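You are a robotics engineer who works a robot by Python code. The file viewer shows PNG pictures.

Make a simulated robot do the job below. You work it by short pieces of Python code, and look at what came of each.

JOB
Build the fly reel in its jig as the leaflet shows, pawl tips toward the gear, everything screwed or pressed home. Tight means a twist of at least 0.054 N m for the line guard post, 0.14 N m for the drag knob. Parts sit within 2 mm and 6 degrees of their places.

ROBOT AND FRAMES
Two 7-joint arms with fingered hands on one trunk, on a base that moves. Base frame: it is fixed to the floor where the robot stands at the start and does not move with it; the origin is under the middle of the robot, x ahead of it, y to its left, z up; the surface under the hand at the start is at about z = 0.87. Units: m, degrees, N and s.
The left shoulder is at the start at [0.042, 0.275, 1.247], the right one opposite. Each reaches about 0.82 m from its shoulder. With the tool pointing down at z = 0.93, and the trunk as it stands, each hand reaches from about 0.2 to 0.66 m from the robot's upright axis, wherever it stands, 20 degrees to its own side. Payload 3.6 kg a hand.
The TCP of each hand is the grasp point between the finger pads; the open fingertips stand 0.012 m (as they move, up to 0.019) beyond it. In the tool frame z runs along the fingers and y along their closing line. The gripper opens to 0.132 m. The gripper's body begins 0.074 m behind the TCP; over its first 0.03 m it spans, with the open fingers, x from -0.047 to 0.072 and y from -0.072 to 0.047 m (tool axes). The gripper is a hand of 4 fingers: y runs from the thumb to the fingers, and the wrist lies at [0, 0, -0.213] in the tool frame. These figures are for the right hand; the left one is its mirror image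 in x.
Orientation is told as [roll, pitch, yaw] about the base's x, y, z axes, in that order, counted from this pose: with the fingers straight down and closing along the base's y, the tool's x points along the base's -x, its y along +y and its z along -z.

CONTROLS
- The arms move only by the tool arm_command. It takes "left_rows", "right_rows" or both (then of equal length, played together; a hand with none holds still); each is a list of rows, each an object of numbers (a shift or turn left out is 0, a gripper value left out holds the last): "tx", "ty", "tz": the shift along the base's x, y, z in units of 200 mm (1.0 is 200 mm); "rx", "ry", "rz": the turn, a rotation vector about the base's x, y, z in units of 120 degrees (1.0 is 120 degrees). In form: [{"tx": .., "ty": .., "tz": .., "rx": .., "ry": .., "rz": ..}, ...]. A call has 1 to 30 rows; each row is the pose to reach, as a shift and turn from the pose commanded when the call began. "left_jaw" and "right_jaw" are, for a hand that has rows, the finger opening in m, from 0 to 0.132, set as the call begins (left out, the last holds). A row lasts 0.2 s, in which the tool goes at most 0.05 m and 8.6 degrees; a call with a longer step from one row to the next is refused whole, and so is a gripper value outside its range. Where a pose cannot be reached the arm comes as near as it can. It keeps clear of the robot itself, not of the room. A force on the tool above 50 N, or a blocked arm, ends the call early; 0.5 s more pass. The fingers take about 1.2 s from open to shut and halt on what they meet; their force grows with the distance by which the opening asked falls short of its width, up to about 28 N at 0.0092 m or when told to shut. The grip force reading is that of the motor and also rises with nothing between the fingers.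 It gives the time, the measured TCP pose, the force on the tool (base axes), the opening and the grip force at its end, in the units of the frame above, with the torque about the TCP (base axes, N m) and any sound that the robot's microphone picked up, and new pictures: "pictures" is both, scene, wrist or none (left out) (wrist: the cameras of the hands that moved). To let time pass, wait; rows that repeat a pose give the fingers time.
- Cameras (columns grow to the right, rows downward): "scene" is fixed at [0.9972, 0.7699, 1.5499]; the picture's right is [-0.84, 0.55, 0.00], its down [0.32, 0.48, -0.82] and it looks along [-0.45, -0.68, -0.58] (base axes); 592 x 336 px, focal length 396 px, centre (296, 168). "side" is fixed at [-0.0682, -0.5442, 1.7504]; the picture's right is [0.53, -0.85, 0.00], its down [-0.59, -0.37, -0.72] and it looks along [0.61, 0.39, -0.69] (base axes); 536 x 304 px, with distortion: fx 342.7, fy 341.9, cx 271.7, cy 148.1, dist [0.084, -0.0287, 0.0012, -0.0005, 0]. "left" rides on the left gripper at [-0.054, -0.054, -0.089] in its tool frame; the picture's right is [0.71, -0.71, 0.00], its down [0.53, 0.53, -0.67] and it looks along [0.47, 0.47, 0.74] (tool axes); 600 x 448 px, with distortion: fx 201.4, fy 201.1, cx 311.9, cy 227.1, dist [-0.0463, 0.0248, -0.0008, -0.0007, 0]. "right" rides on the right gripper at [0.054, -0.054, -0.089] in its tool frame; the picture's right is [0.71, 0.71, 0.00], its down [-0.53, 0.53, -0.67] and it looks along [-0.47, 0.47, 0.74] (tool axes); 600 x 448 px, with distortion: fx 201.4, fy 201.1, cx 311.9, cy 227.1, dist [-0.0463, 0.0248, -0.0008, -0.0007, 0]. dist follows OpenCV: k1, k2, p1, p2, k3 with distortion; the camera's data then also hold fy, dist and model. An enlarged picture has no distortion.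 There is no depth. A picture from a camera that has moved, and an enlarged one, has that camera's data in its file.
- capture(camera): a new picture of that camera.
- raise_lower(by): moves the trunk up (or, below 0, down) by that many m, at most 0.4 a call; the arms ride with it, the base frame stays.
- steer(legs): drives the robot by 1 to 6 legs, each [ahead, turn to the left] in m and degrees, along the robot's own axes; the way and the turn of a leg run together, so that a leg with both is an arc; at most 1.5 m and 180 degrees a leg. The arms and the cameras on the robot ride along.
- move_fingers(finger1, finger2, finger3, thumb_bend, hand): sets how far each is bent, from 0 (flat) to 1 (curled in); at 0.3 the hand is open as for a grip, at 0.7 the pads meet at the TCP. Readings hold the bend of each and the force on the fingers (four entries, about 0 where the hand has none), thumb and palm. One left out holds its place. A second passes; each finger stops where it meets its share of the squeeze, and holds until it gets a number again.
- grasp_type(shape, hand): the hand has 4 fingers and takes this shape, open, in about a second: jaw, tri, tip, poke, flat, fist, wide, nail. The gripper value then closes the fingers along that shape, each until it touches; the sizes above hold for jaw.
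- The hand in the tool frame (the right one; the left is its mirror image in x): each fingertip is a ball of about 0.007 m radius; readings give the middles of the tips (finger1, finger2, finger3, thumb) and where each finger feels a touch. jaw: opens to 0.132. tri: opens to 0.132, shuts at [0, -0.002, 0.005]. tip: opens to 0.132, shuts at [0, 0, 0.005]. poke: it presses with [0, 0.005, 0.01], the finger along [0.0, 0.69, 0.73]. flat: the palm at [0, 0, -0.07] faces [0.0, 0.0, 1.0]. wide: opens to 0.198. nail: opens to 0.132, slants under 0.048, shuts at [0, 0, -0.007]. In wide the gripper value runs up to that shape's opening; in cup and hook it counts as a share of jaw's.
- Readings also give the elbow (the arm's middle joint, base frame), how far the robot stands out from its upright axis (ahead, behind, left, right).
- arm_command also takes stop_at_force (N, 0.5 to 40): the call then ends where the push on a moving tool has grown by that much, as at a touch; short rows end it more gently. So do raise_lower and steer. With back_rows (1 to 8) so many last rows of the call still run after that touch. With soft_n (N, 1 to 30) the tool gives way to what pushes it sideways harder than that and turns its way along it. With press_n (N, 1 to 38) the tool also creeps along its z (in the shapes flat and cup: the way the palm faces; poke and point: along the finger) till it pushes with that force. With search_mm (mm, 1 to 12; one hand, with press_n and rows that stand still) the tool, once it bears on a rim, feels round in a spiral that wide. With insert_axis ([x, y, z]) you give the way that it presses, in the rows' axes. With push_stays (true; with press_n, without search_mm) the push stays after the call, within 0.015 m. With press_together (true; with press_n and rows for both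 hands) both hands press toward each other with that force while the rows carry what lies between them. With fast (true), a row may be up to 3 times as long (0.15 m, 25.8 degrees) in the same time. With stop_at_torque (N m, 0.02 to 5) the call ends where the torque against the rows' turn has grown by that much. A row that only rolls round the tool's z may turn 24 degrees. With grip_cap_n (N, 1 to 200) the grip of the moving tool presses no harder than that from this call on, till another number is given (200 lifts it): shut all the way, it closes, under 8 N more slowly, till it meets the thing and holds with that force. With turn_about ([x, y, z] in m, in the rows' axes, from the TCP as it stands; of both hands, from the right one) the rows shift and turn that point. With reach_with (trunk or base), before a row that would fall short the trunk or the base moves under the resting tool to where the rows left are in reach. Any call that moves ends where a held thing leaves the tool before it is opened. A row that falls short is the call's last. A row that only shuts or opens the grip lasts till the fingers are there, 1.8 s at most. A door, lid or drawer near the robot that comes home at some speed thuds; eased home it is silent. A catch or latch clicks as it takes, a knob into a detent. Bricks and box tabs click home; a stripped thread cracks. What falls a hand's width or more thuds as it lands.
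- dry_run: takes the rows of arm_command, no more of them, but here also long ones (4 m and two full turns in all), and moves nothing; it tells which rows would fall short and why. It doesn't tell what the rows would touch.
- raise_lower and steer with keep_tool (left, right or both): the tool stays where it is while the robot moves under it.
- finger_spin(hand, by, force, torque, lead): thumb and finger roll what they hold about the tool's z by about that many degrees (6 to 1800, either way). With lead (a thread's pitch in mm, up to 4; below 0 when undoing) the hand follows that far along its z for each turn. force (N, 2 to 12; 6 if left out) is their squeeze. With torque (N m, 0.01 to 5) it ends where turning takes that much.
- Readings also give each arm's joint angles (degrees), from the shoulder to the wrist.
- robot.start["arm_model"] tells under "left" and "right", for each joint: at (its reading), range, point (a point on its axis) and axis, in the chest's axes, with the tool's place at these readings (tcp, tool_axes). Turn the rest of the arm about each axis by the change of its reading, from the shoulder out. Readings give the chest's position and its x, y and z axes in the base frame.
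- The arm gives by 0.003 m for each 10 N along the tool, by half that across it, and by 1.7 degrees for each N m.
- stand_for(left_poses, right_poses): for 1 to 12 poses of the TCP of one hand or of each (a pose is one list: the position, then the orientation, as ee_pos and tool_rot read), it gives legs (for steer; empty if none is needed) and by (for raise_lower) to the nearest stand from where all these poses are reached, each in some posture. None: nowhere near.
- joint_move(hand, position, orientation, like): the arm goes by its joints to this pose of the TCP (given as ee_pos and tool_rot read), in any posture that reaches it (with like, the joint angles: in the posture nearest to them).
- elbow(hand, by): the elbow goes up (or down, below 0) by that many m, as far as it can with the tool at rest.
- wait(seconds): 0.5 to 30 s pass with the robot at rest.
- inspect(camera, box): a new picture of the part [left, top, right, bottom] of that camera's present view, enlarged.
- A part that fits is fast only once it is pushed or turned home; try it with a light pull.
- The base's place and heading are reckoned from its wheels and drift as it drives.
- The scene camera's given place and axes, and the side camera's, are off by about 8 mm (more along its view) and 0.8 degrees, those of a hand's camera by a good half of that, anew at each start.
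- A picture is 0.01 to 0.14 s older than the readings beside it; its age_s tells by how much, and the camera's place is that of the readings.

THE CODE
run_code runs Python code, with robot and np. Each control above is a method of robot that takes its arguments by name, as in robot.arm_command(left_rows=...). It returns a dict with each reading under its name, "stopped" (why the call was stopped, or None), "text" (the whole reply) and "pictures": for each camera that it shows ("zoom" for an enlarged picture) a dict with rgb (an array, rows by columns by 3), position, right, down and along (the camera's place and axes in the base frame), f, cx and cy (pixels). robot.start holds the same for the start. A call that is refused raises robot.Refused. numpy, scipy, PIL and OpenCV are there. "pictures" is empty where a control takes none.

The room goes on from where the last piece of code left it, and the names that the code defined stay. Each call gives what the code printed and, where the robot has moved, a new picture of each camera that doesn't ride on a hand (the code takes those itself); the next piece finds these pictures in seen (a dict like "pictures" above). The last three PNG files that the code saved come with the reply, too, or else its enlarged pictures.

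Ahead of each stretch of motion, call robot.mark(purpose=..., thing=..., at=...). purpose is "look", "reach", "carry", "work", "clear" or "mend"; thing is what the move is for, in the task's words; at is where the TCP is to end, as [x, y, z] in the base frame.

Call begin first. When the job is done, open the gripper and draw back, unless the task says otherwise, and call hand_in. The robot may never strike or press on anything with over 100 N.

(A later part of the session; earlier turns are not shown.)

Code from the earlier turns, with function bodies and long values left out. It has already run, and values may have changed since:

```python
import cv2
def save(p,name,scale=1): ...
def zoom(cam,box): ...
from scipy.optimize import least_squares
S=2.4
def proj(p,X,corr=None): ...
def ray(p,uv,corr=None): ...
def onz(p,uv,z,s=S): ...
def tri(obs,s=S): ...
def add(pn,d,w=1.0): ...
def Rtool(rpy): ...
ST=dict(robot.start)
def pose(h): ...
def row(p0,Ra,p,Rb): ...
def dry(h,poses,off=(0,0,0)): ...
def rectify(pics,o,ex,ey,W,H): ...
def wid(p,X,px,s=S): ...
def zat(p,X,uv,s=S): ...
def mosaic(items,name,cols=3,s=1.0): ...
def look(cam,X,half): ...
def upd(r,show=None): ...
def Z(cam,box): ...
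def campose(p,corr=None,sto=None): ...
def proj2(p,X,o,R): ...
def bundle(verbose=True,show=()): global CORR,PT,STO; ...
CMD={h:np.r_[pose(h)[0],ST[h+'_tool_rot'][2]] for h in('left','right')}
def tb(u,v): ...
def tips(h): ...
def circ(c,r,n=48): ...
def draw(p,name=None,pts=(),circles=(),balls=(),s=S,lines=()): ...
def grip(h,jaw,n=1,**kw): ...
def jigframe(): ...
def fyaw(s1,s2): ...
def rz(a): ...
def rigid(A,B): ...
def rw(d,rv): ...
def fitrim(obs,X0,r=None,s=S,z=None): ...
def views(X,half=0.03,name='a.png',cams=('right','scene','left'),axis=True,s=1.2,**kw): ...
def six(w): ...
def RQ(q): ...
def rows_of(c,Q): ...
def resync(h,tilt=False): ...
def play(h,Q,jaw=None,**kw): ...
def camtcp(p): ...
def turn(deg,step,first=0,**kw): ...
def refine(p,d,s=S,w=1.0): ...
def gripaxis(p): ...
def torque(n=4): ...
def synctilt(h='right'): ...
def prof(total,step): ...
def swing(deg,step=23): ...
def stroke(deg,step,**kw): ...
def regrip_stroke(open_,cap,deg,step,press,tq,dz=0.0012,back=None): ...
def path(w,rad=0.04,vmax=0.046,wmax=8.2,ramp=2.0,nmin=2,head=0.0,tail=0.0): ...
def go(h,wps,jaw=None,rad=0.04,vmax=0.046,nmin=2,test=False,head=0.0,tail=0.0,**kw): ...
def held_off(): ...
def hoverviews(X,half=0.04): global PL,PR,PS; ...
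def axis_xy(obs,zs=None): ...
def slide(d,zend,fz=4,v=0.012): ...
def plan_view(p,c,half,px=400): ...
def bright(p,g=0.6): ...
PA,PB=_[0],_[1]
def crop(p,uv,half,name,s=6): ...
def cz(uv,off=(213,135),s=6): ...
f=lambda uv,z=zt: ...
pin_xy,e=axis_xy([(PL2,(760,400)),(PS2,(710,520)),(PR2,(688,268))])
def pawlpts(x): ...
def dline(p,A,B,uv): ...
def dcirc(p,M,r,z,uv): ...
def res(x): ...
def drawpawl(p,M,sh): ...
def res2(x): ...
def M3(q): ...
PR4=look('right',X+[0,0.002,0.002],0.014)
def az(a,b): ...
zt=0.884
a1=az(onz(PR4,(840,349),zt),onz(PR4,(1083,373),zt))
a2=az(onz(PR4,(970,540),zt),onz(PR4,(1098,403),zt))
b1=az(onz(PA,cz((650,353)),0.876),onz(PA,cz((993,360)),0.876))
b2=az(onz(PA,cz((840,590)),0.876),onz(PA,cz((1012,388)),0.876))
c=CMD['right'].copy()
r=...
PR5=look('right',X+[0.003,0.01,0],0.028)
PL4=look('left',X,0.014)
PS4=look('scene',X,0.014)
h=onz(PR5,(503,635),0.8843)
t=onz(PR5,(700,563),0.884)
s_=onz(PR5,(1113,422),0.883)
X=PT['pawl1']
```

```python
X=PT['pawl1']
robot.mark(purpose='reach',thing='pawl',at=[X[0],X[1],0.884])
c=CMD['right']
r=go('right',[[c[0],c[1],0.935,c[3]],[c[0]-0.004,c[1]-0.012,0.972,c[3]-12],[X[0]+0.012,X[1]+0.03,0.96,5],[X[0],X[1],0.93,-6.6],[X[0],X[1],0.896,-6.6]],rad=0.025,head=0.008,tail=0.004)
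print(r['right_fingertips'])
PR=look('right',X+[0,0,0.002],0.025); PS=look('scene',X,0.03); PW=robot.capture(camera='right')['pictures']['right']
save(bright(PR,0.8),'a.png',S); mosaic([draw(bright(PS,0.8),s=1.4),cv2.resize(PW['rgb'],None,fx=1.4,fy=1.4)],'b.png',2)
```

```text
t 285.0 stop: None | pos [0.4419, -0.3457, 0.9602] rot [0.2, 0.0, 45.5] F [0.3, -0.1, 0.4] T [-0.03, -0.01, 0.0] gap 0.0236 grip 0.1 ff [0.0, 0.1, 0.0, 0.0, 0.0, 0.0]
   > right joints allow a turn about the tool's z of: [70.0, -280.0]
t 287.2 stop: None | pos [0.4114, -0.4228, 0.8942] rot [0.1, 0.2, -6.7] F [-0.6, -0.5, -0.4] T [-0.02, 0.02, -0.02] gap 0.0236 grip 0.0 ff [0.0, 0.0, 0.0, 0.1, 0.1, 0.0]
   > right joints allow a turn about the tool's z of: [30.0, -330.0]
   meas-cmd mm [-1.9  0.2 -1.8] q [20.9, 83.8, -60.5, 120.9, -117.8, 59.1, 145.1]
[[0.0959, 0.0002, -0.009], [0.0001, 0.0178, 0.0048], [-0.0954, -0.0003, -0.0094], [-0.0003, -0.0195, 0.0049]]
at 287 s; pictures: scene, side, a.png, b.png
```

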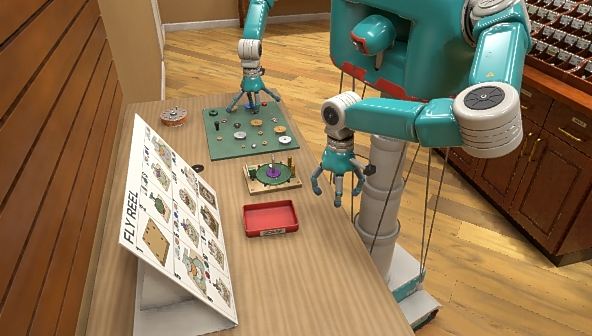

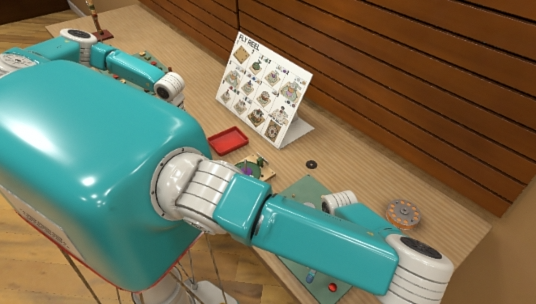

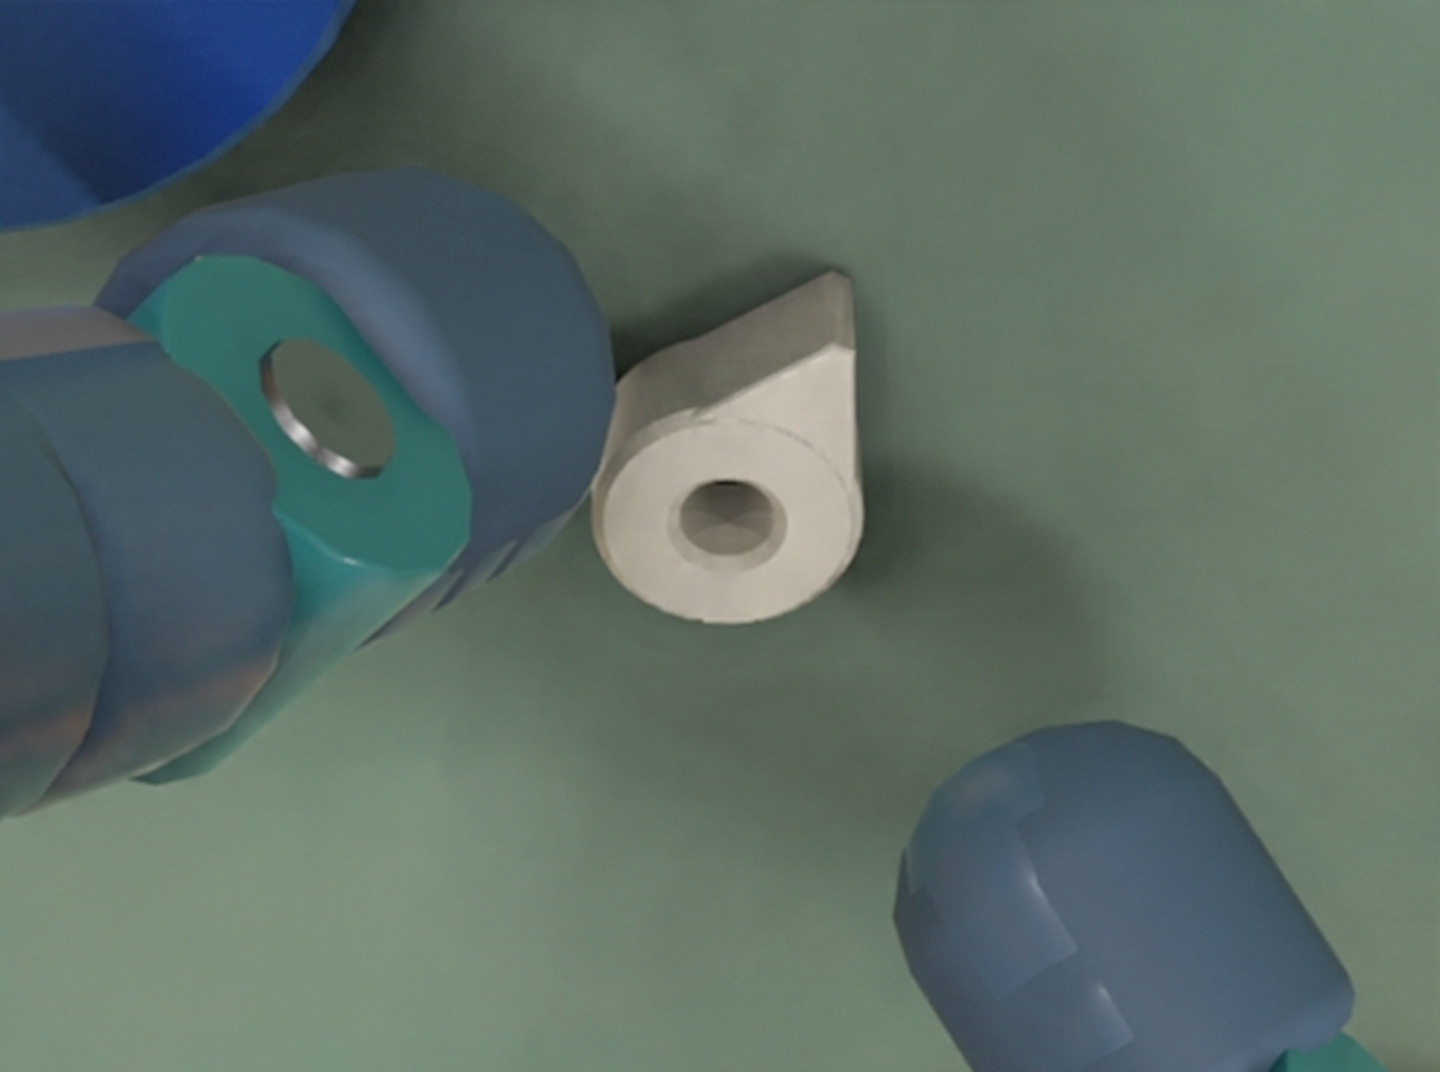

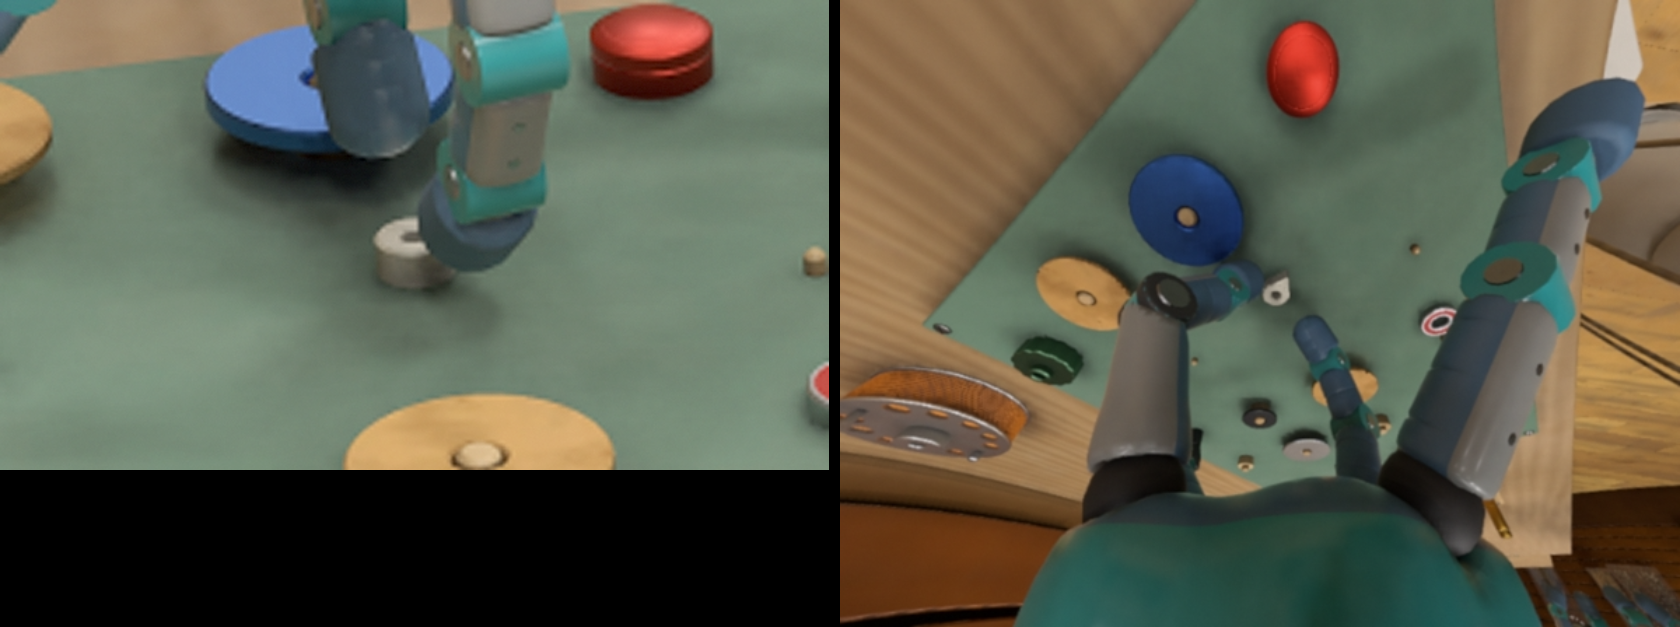

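```python
h=onz(PR,(728,525),0.8763); t=onz(PR,(845,349),0.876); tc=gripaxis(PR)
h2=tri([(PR,(728,525)),(PS,(412*S/1.4,238*S/1.4))])
print(h,h2,az(h,t),tc,np.linalg.norm((t-h)[:2]))
tp=np.array(ST['right_fingertips']); mid=pose('right')[1]@np.array([0,(tp[1,1]+tp[3,1])/2,0]); print(mid)
d=(h[:2]+h2[:2])/2-tc[:2]-mid[:2]*0.5; print('d',d)
c=CMD['right'].copy(); c[:2]+=d*0.9
# the arm still stands a little off its aim: half of that will come out as it moves
c[:2]+=(pose('right')[0][:2]-CMD['right'][:2])*0.5
Q=[np.r_[c[:2],z,c[3:]] for z in (0.894,0.891,0.888,0.8855,0.884,0.8825,0.8815)]
r=play('right',np.array(Q),stop_at_force=2.5)
PR=look('right',X+[0,0,0.002],0.022); save(bright(PR,0.8),'a.png',S)
print(gripaxis(PR), r['right_fingertips'])
```

```text
[ 0.4139 -0.4221  0.8763] [ 0.414  -0.4223  0.8765] 189.42961174165362 [ 0.4113 -0.4212  0.894 ] 0.011150798986974981
[-0.0001 -0.0008 -0.    ]
d [ 0.0027 -0.0006]
t 289.3 stop: stopped in row 7 (right hand): the force on the tool changed by as much as was asked; the commanded pose now lies on the row's line, as far along as the tool got | pos [0.414, -0.4228, 0.8837] rot [0.1, 0.2, -6.7] F [-0.8, -0.5, 2.0] T [-0.02, -0.03, 0.0] gap 0.0247 grip 0.2 ff [0.0, 0.4, 0.0, 0.0, 1.2, 0.0]
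   > right_touch: [-, [-0.0008, 0.0177, 0.0128], -, [-0.0012, -0.0199, 0.0127]]
   > right joints allow a turn about the tool's z of: [30.0, -330.0]
   > stopped in row 7 (right hand): the force on the tool changed by as much as was asked; the commanded pose now lies on the row's line, as far along as the tool got
   meas-cmd mm [0. 0. 0.] q [20.5, 82.0, -60.9, 118.9, -118.9, 58.7, 144.7]
[ 0.4145 -0.4233  0.8828] [[0.0959, 0.0002, -0.009], [0.0001, 0.0178, 0.0048], [-0.0954, -0.0003, -0.0094], [-0.0003, -0.0195, 0.0049]]
at 289 s; pictures: scene, side, a.png
```

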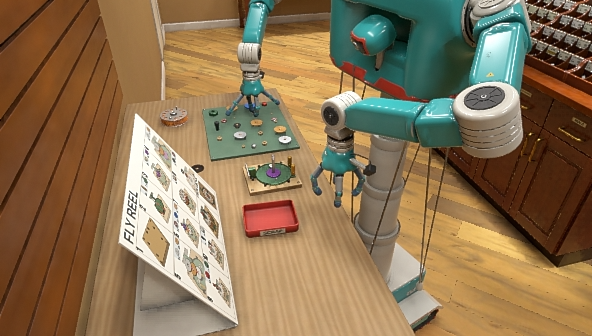

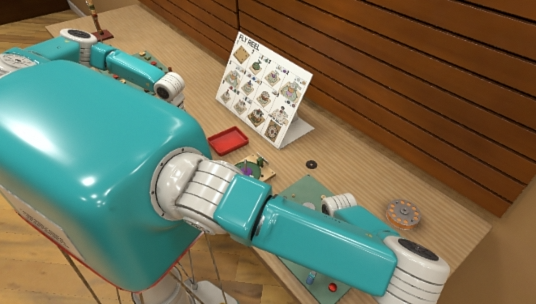

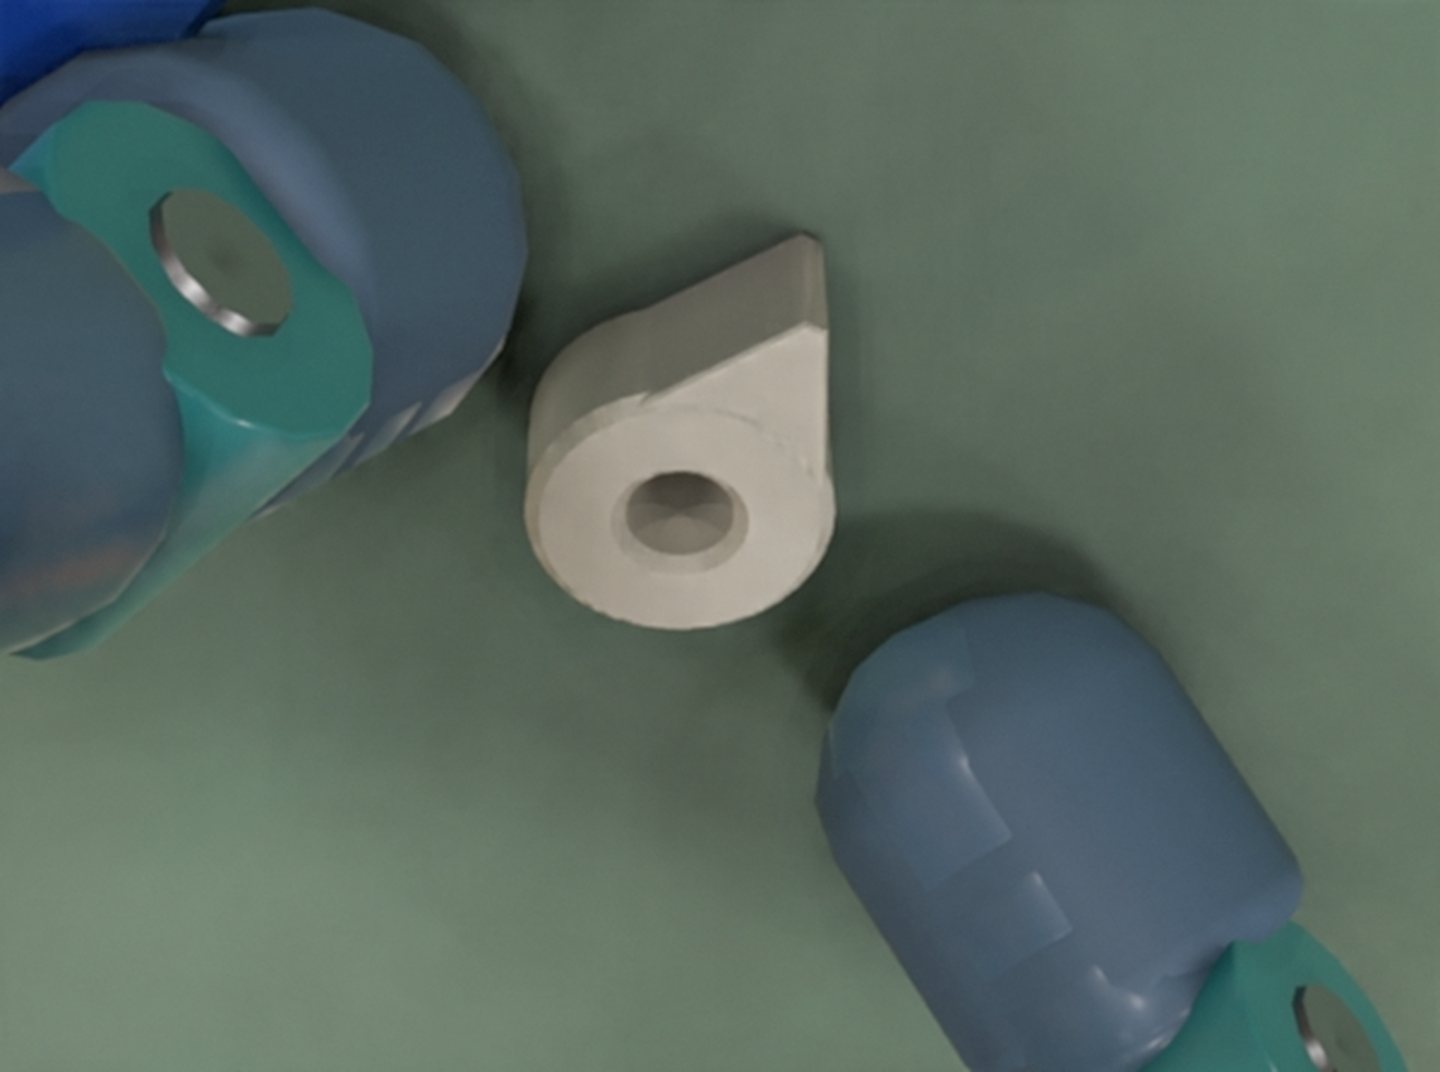

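```python
r=grip('right',0.006,n=1,grip_cap_n=6)
PR=look('right',X+[0,0,0.002],0.022); PS=look('scene',X,0.02); mosaic([draw(bright(PR,0.8),s=1.4),draw(bright(PS,0.8),s=1.4)],'b.png',2)
```

```text
t 290.0 stop: None | pos [0.4135, -0.4234, 0.8835] rot [0.1, 0.1, -6.7] F [0.2, 0.8, 3.1] T [0.01, -0.02, -0.01] gap 0.011 grip 3.6 ff [0.0, 2.5, 0.1, 0.1, 1.8, 0.0]
   > left_mean force: [0.33, -0.1, -0.03]
   > right_mean force: [-0.18, -0.25, 1.9]
   > right_touch: [-, [-0.0002, 0.0108, 0.0109], -, [-0.0007, -0.01, 0.0115]]
   > right joints allow a turn about the tool's z of: [30.0, -330.0]
   tips mm [[95.9, 0.2, -9.0], [-0.3, 13.0, 5.0], [-95.4, -0.3, -9.4], [-0.2, -12.2, 4.9]]
at 290 s; pictures: scene, side, b.png
```

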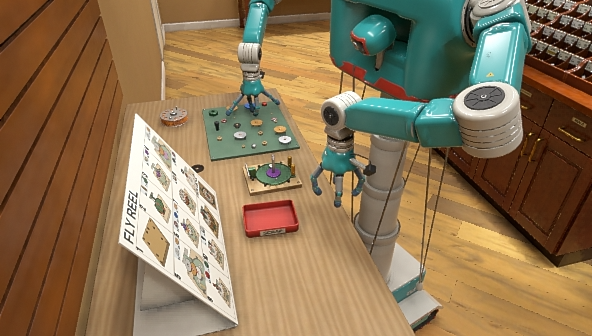

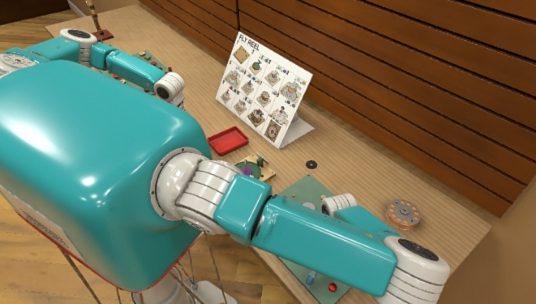

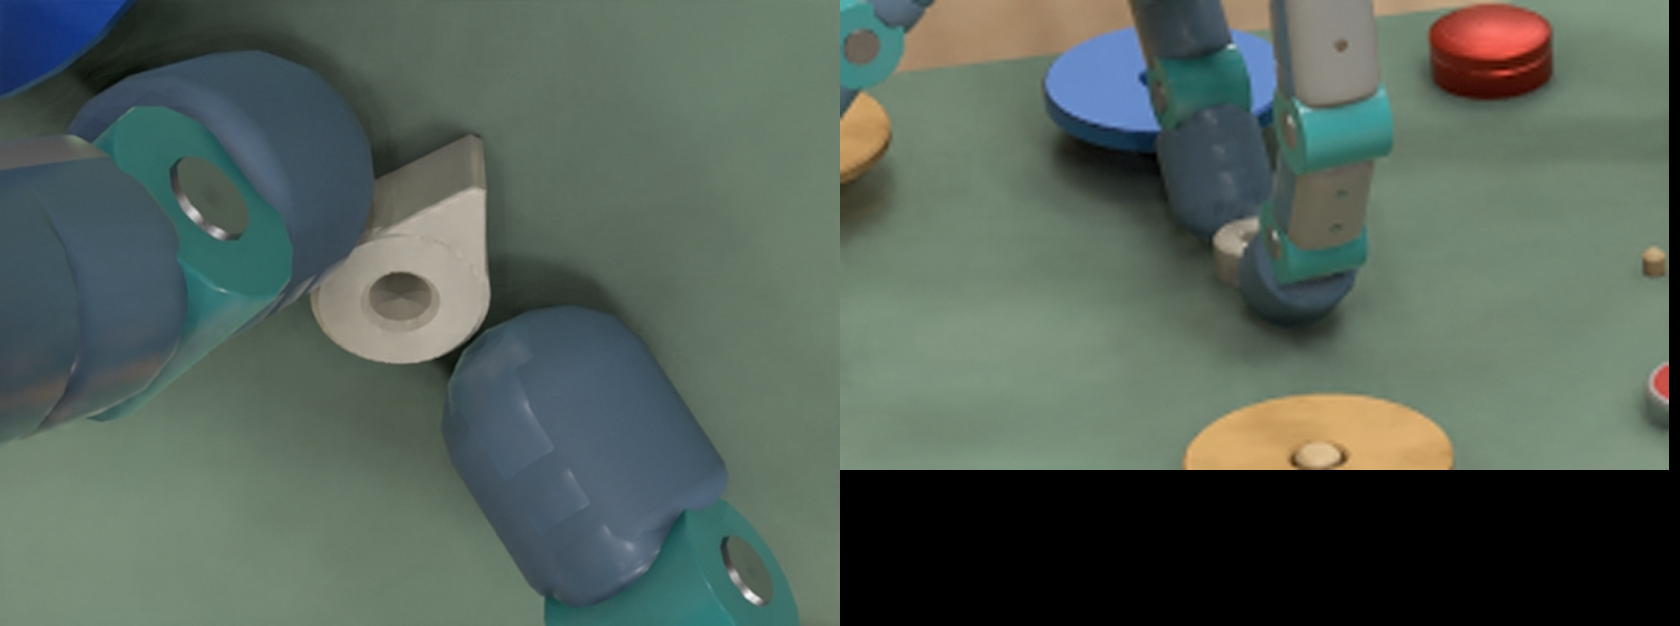

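```python
T=np.array([0.5566,-0.0187])
robot.mark(purpose='carry',thing='pawl',at=[T[0],T[1],0.893])
c=CMD['right'].copy()
r=play('right',np.array([c+[0,0,dz,0,0,0] for dz in (0,0,0.0005,0.002,0.005,0.010)]))
print(r['right_fingertips'])
PRh=look('right',X+[0,0,0.01],0.022); save(bright(PRh,0.8),'c.png',S)
ff=r['right_finger forces']
if ff[1]>1.0 and ff[4]>1.0 and not r['stopped']:
    r=go('right',[[c[0],c[1],0.92,c[3]],[c[0]+0.015,c[1]+0.04,0.965,c[3]+5],[T[0],T[1]-0.004,0.967,56],[T[0],T[1],0.93,56],[T[0],T[1],0.906,56]],rad=0.03,head=0.01,tail=0.004)
    print(r['right_fingertips'])
    X=np.r_[T,0.890]
    PR2=look('right',X+[0,-0.002,0.002],0.014); PL2=look('left',X,0.014); PS2=look('scene',X,0.014)
    save(bright(PR2),'a.png',S); save(bright(PL2),'b.png',S); save(bright(PS2),'c.png',S)
```

```text
t 291.7 stop: None | pos [0.4144, -0.4227, 0.8924] rot [0.1, 0.2, -6.7] F [0.4, 0.4, -0.1] T [0.0, 0.0, 0.02] gap 0.0119 grip 5.9 ff [0.0, 3.3, 0.1, 0.0, 2.9, 0.1]
   > right_touch: [-, [0.0009, 0.0069, 0.0104], -, [-0.0003, -0.0039, 0.0052]]
   > right joints allow a turn about the tool's z of: [30.0, -330.0]
   meas-cmd mm [ 0.4  0.1 -1.3] q [20.7, 83.2, -60.3, 120.2, -118.1, 59.2, 144.9]
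[[0.0795, 0.0003, 0.0021], [0.0, 0.0085, 0.0042], [-0.0786, -0.0006, 0.0032], [0.0, -0.0083, 0.003]]
t 295.2 stop: None | pos [0.5564, -0.0193, 0.9042] rot [0.3, 0.2, 56.1] F [-1.0, 0.2, -0.8] T [0.0, 0.02, 0.03] gap 0.0119 grip 5.5 ff [0.0, 3.7, 0.0, 0.1, 3.5, 0.0]
   > right_touch: [-, [0.0009, 0.0066, 0.0098], -, [-0.0002, -0.0052, 0.0054]]
   > right joints allow a turn about the tool's z of: [90.0, -280.0]
   meas-cmd mm [-0.2 -0.6 -1.8] q [61.2, 14.9, -74.8, 78.6, -117.1, 82.0, 108.3]
[[0.0763, 0.0001, 0.0039], [0.0003, 0.0077, 0.0029], [-0.0752, -0.0002, 0.0029], [0.0, -0.009, 0.0048]]
at 295 s; pictures: scene, side, a.png, b.png, c.png
```

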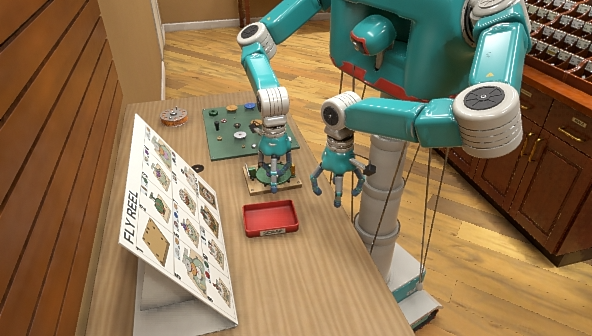

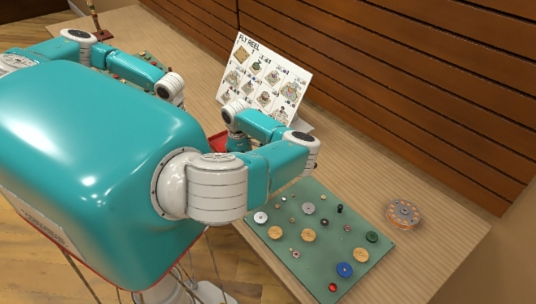

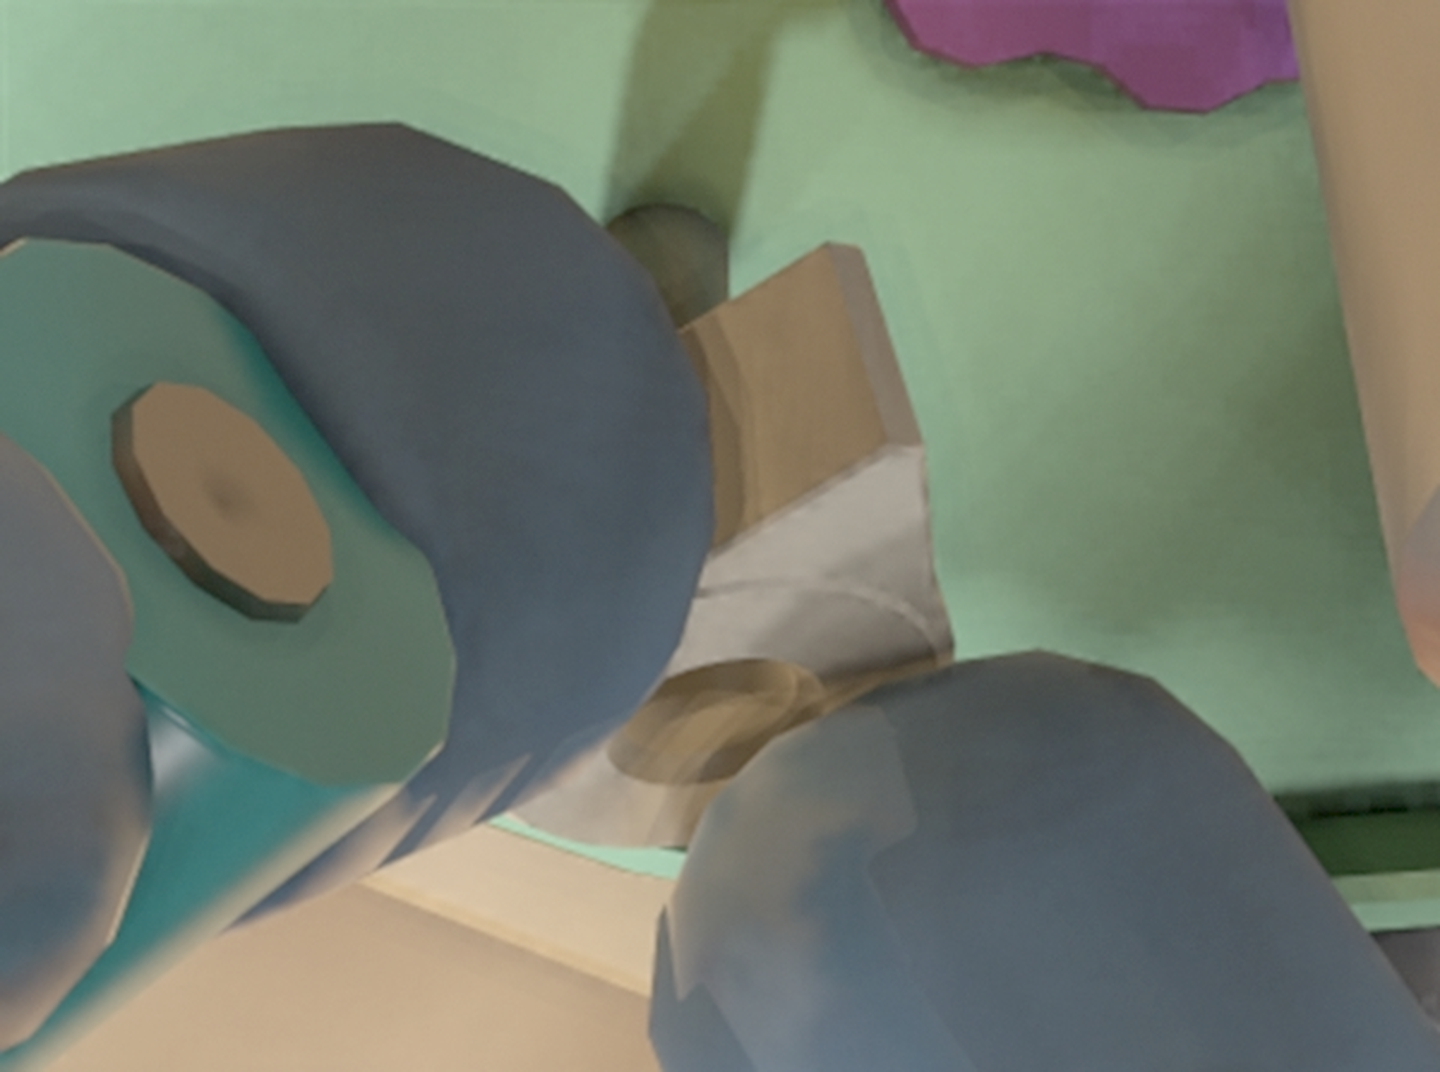

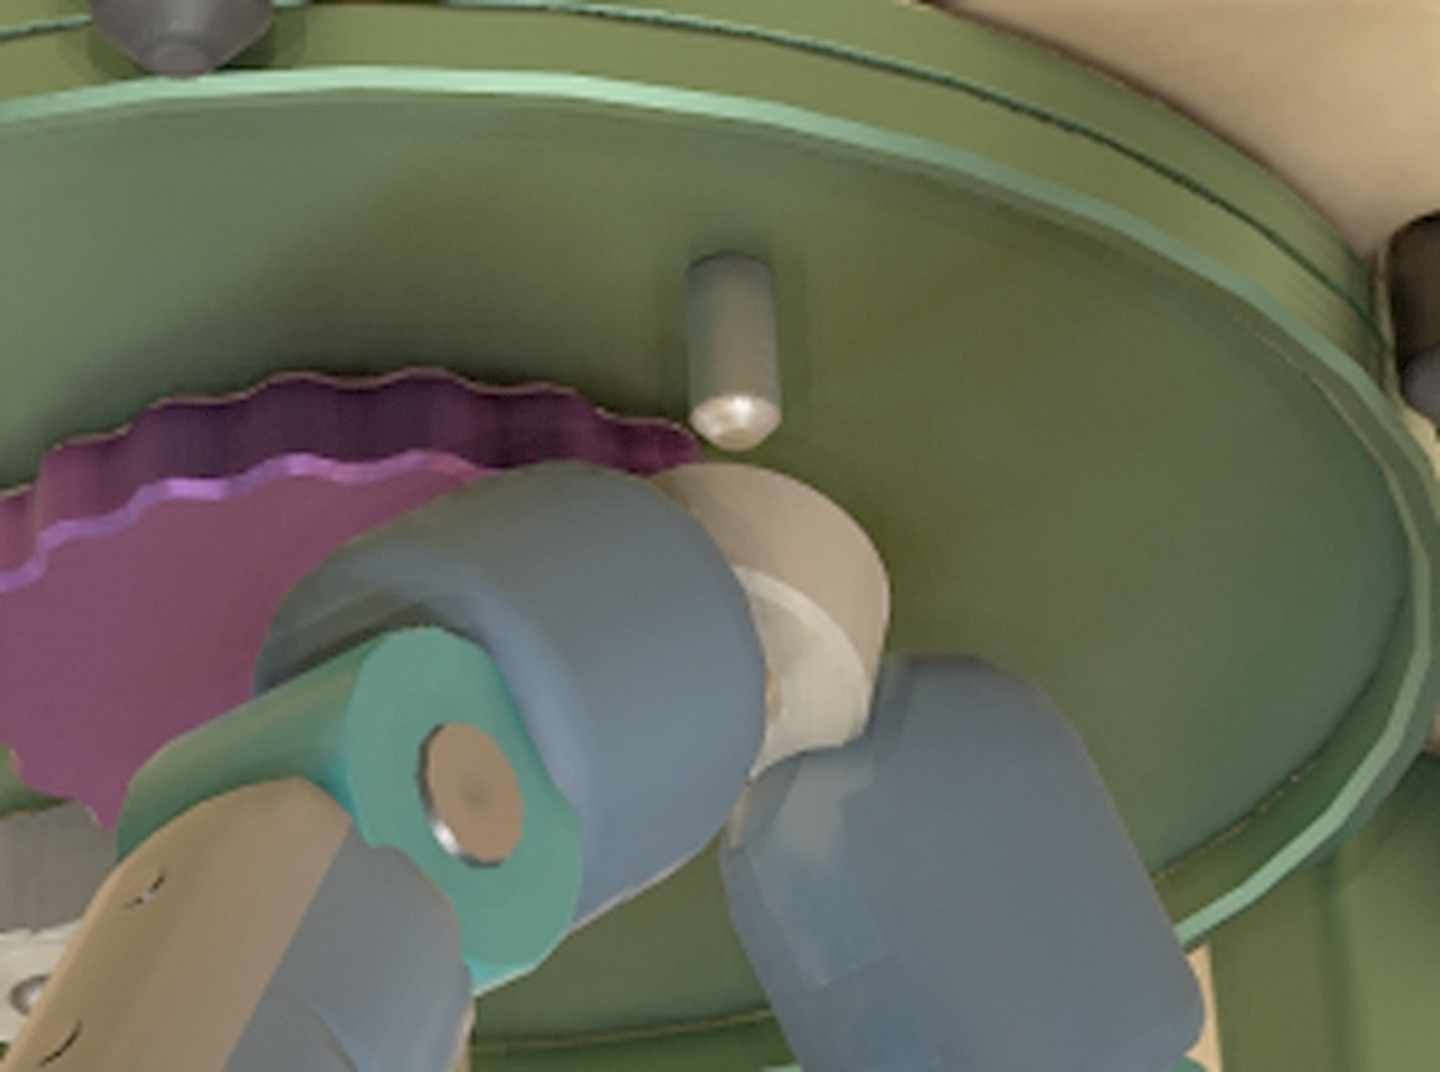

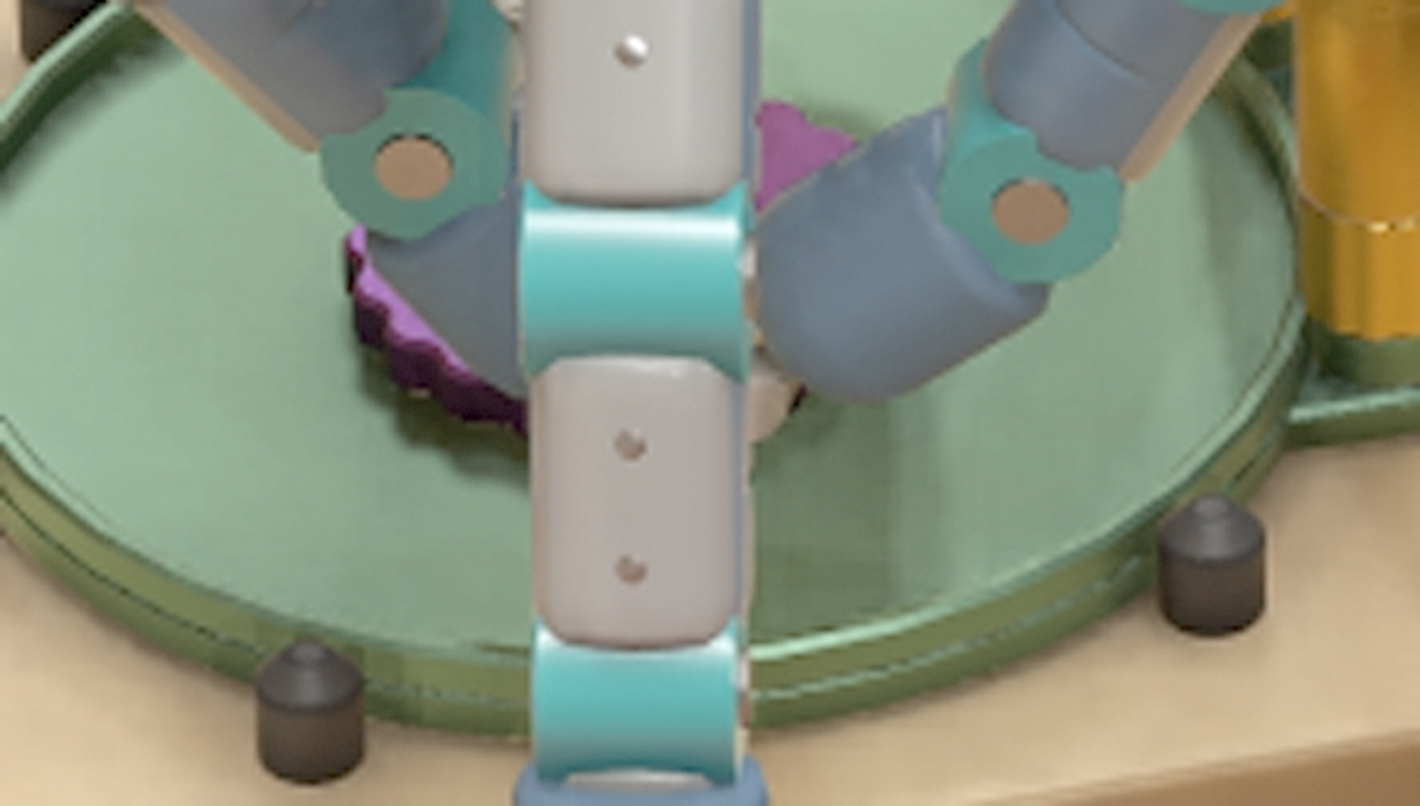

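```python
pb=onz(PR2,(664,256),0.878); pl=onz(PL2,(730,277),0.878); print(pb,pl,zat(PL2,pl,(737,436)))
pin_xy=(pb[:2]+pl[:2])/2
shR=np.array([664,256])-proj(PR2,np.r_[pin_xy,0.878])*S; shL=np.array([730,277])-proj(PL2,np.r_[pin_xy,0.878])*S; print(pin_xy,shR,shL)
PIN=np.r_[pin_xy,0.885]
def res(x):
    M=pawlpts(x); r=[]
    R_=lambda u:np.array(u)-shR; L_=lambda u:np.array(u)-shL
    for q,u in (([11.3,.46,-6.1],(830,242)),([11.3,-.46,-6.1],(860,247)),([11.3,.46,-.3],(888,446)),([11.3,-.46,-.3],(921,443))): r+=list((proj(PR2,M(q))*S-R_(u))/6)
    r+=[dline(PR2,M([11.3,0.46,-0.3]),M([4.8,4.25,-0.3]),R_((712,552)))/5,dline(PR2,M([11.3,0.46,-6.1]),M([4.8,4.25,-6.1]),R_((680,330)))/5,dline(PR2,M([11.3,-0.46,-0.3]),M([5.45,-3.9,-0.3]),R_((940,590)))/5]
    r+=[dcirc(PR2,M,6.1,0,R_(u))/4 for u in ((700,596),(790,584),(880,600),(938,650))]
    r+=[dcirc(PR2,M,2.9,0,R_(u))/5 for u in ((610,750),(690,785),(822,690))]
    r+=[dcirc(PR2,M,6.1,0,R_(u))/5 for u in ((520,822),(580,842),(680,848))]
    r+=[dcirc(PL2,M,6.5,-5.9,L_(u))/4 for u in ((680,468),(740,463),(810,482),(870,545))]
    r+=[dcirc(PL2,M,6.5,-0.45,L_(u))/4 for u in ((760,568),(830,610),(868,680))]
    return np.array(r)
sol=least_squares(res,np.r_[pin_xy,0.897,np.radians(251),0,0],x_scale=[1e-3]*3+[0.02]*3); x=sol.x; M=pawlpts(x)
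sd=np.sqrt(np.diag(np.linalg.inv(sol.jac.T@sol.jac)))
print(sol.fun.round(1)); print('top',x[:3],'az',np.degrees(x[3]),'tilt',np.degrees(x[4:]),'off',(M([0,0,-6.3])-PIN)*1000,'sd',sd[:3]*1000,np.degrees(sd[3:]))
mosaic([drawpawl(PR2,M,shR)[150:950,400:1200],drawpawl(PL2,M,shL)[150:950,400:1200]],'a.png',2)
print(gripaxis(PR2),tips('right'))
```

```text
[ 0.5578 -0.0196  0.878 ] [ 0.5575 -0.018   0.878 ] 0.8857006688028544
[ 0.5577 -0.0188] [ -0.2686 -24.9106] [ 0.3227 -9.795 ]
[-0.6  2.  -0.2  1.7 -0.1 -0.5 -0.1  0.3 -0.5  2.7 -0.9 -0.9 -1.  -1.8 -1.  -0.8  0.8 -0.3 -0.3 -0.5  0.6 -0.3  0.4  1.2 -0.9 -0.3  0.1 -0.6]
top [ 0.5562 -0.0182  0.8974] az 258.6695706512085 tilt [-14.6413 -16.9983] off [ 0.3863 -0.9597  6.5685] sd [0.0514 0.0718 0.0769] [0.4765 0.5049 0.9616]
[ 0.5567 -0.0203  0.9042] [[ 0.5137 -0.0826  0.9006]
 [ 0.5498 -0.0153  0.9013]
 [ 0.5985  0.043   0.901 ]
 [ 0.5638 -0.0243  0.8994]]
at 295 s; pictures: a.png
```

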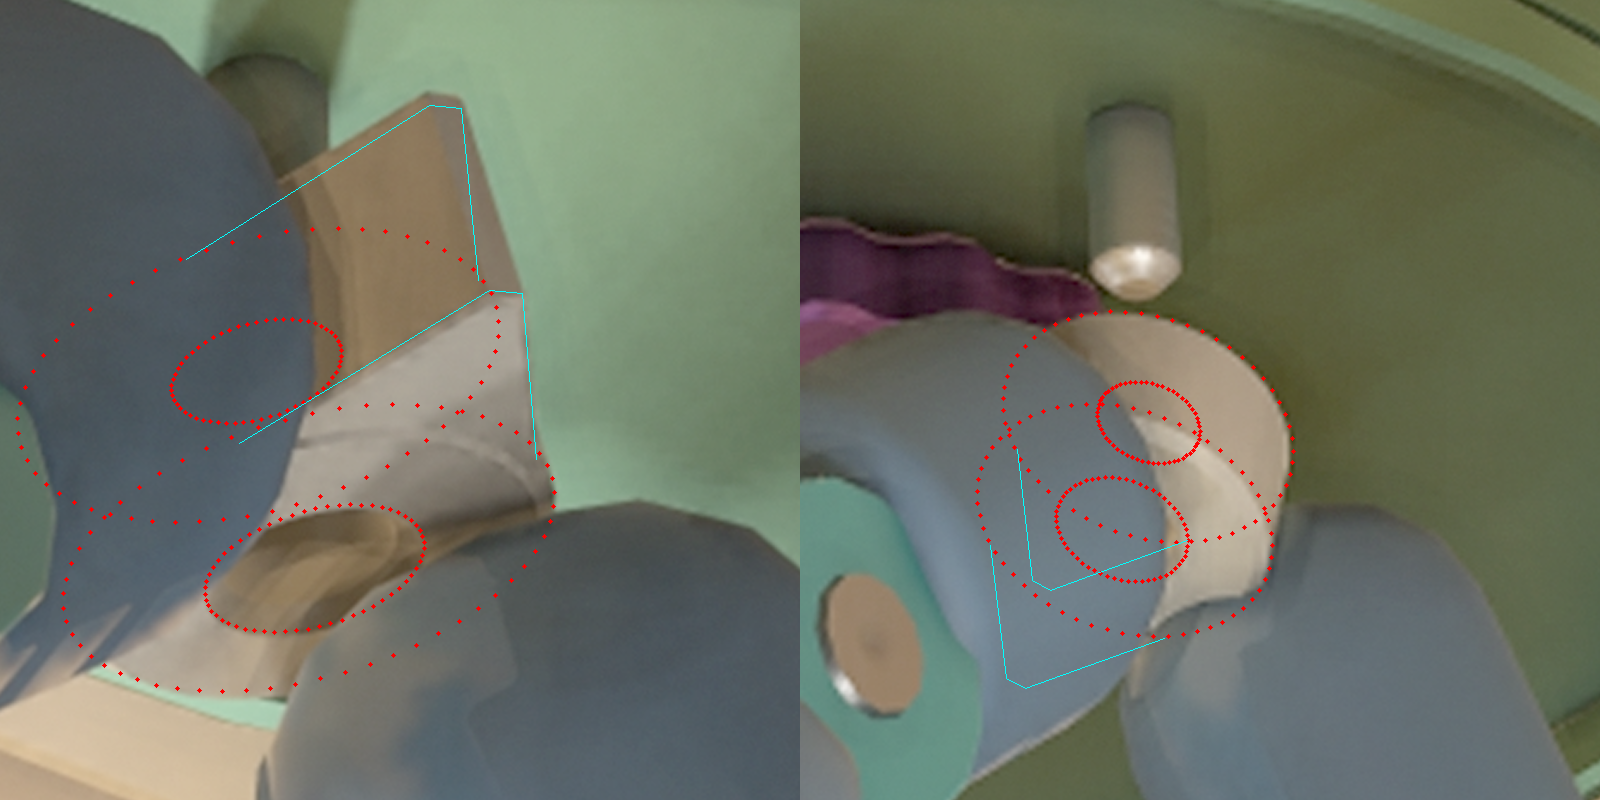

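```python
Xw=np.r_[pin_xy,0.925]
PSw=look('scene',Xw,0.065); PLw=look('left',Xw-[0,0,0.015],0.06)
save(bright(PSw,0.8),'a.png',S); save(bright(PLw,0.8),'b.png',S)
```

```text
at 295 s; pictures: a.png, b.png
```

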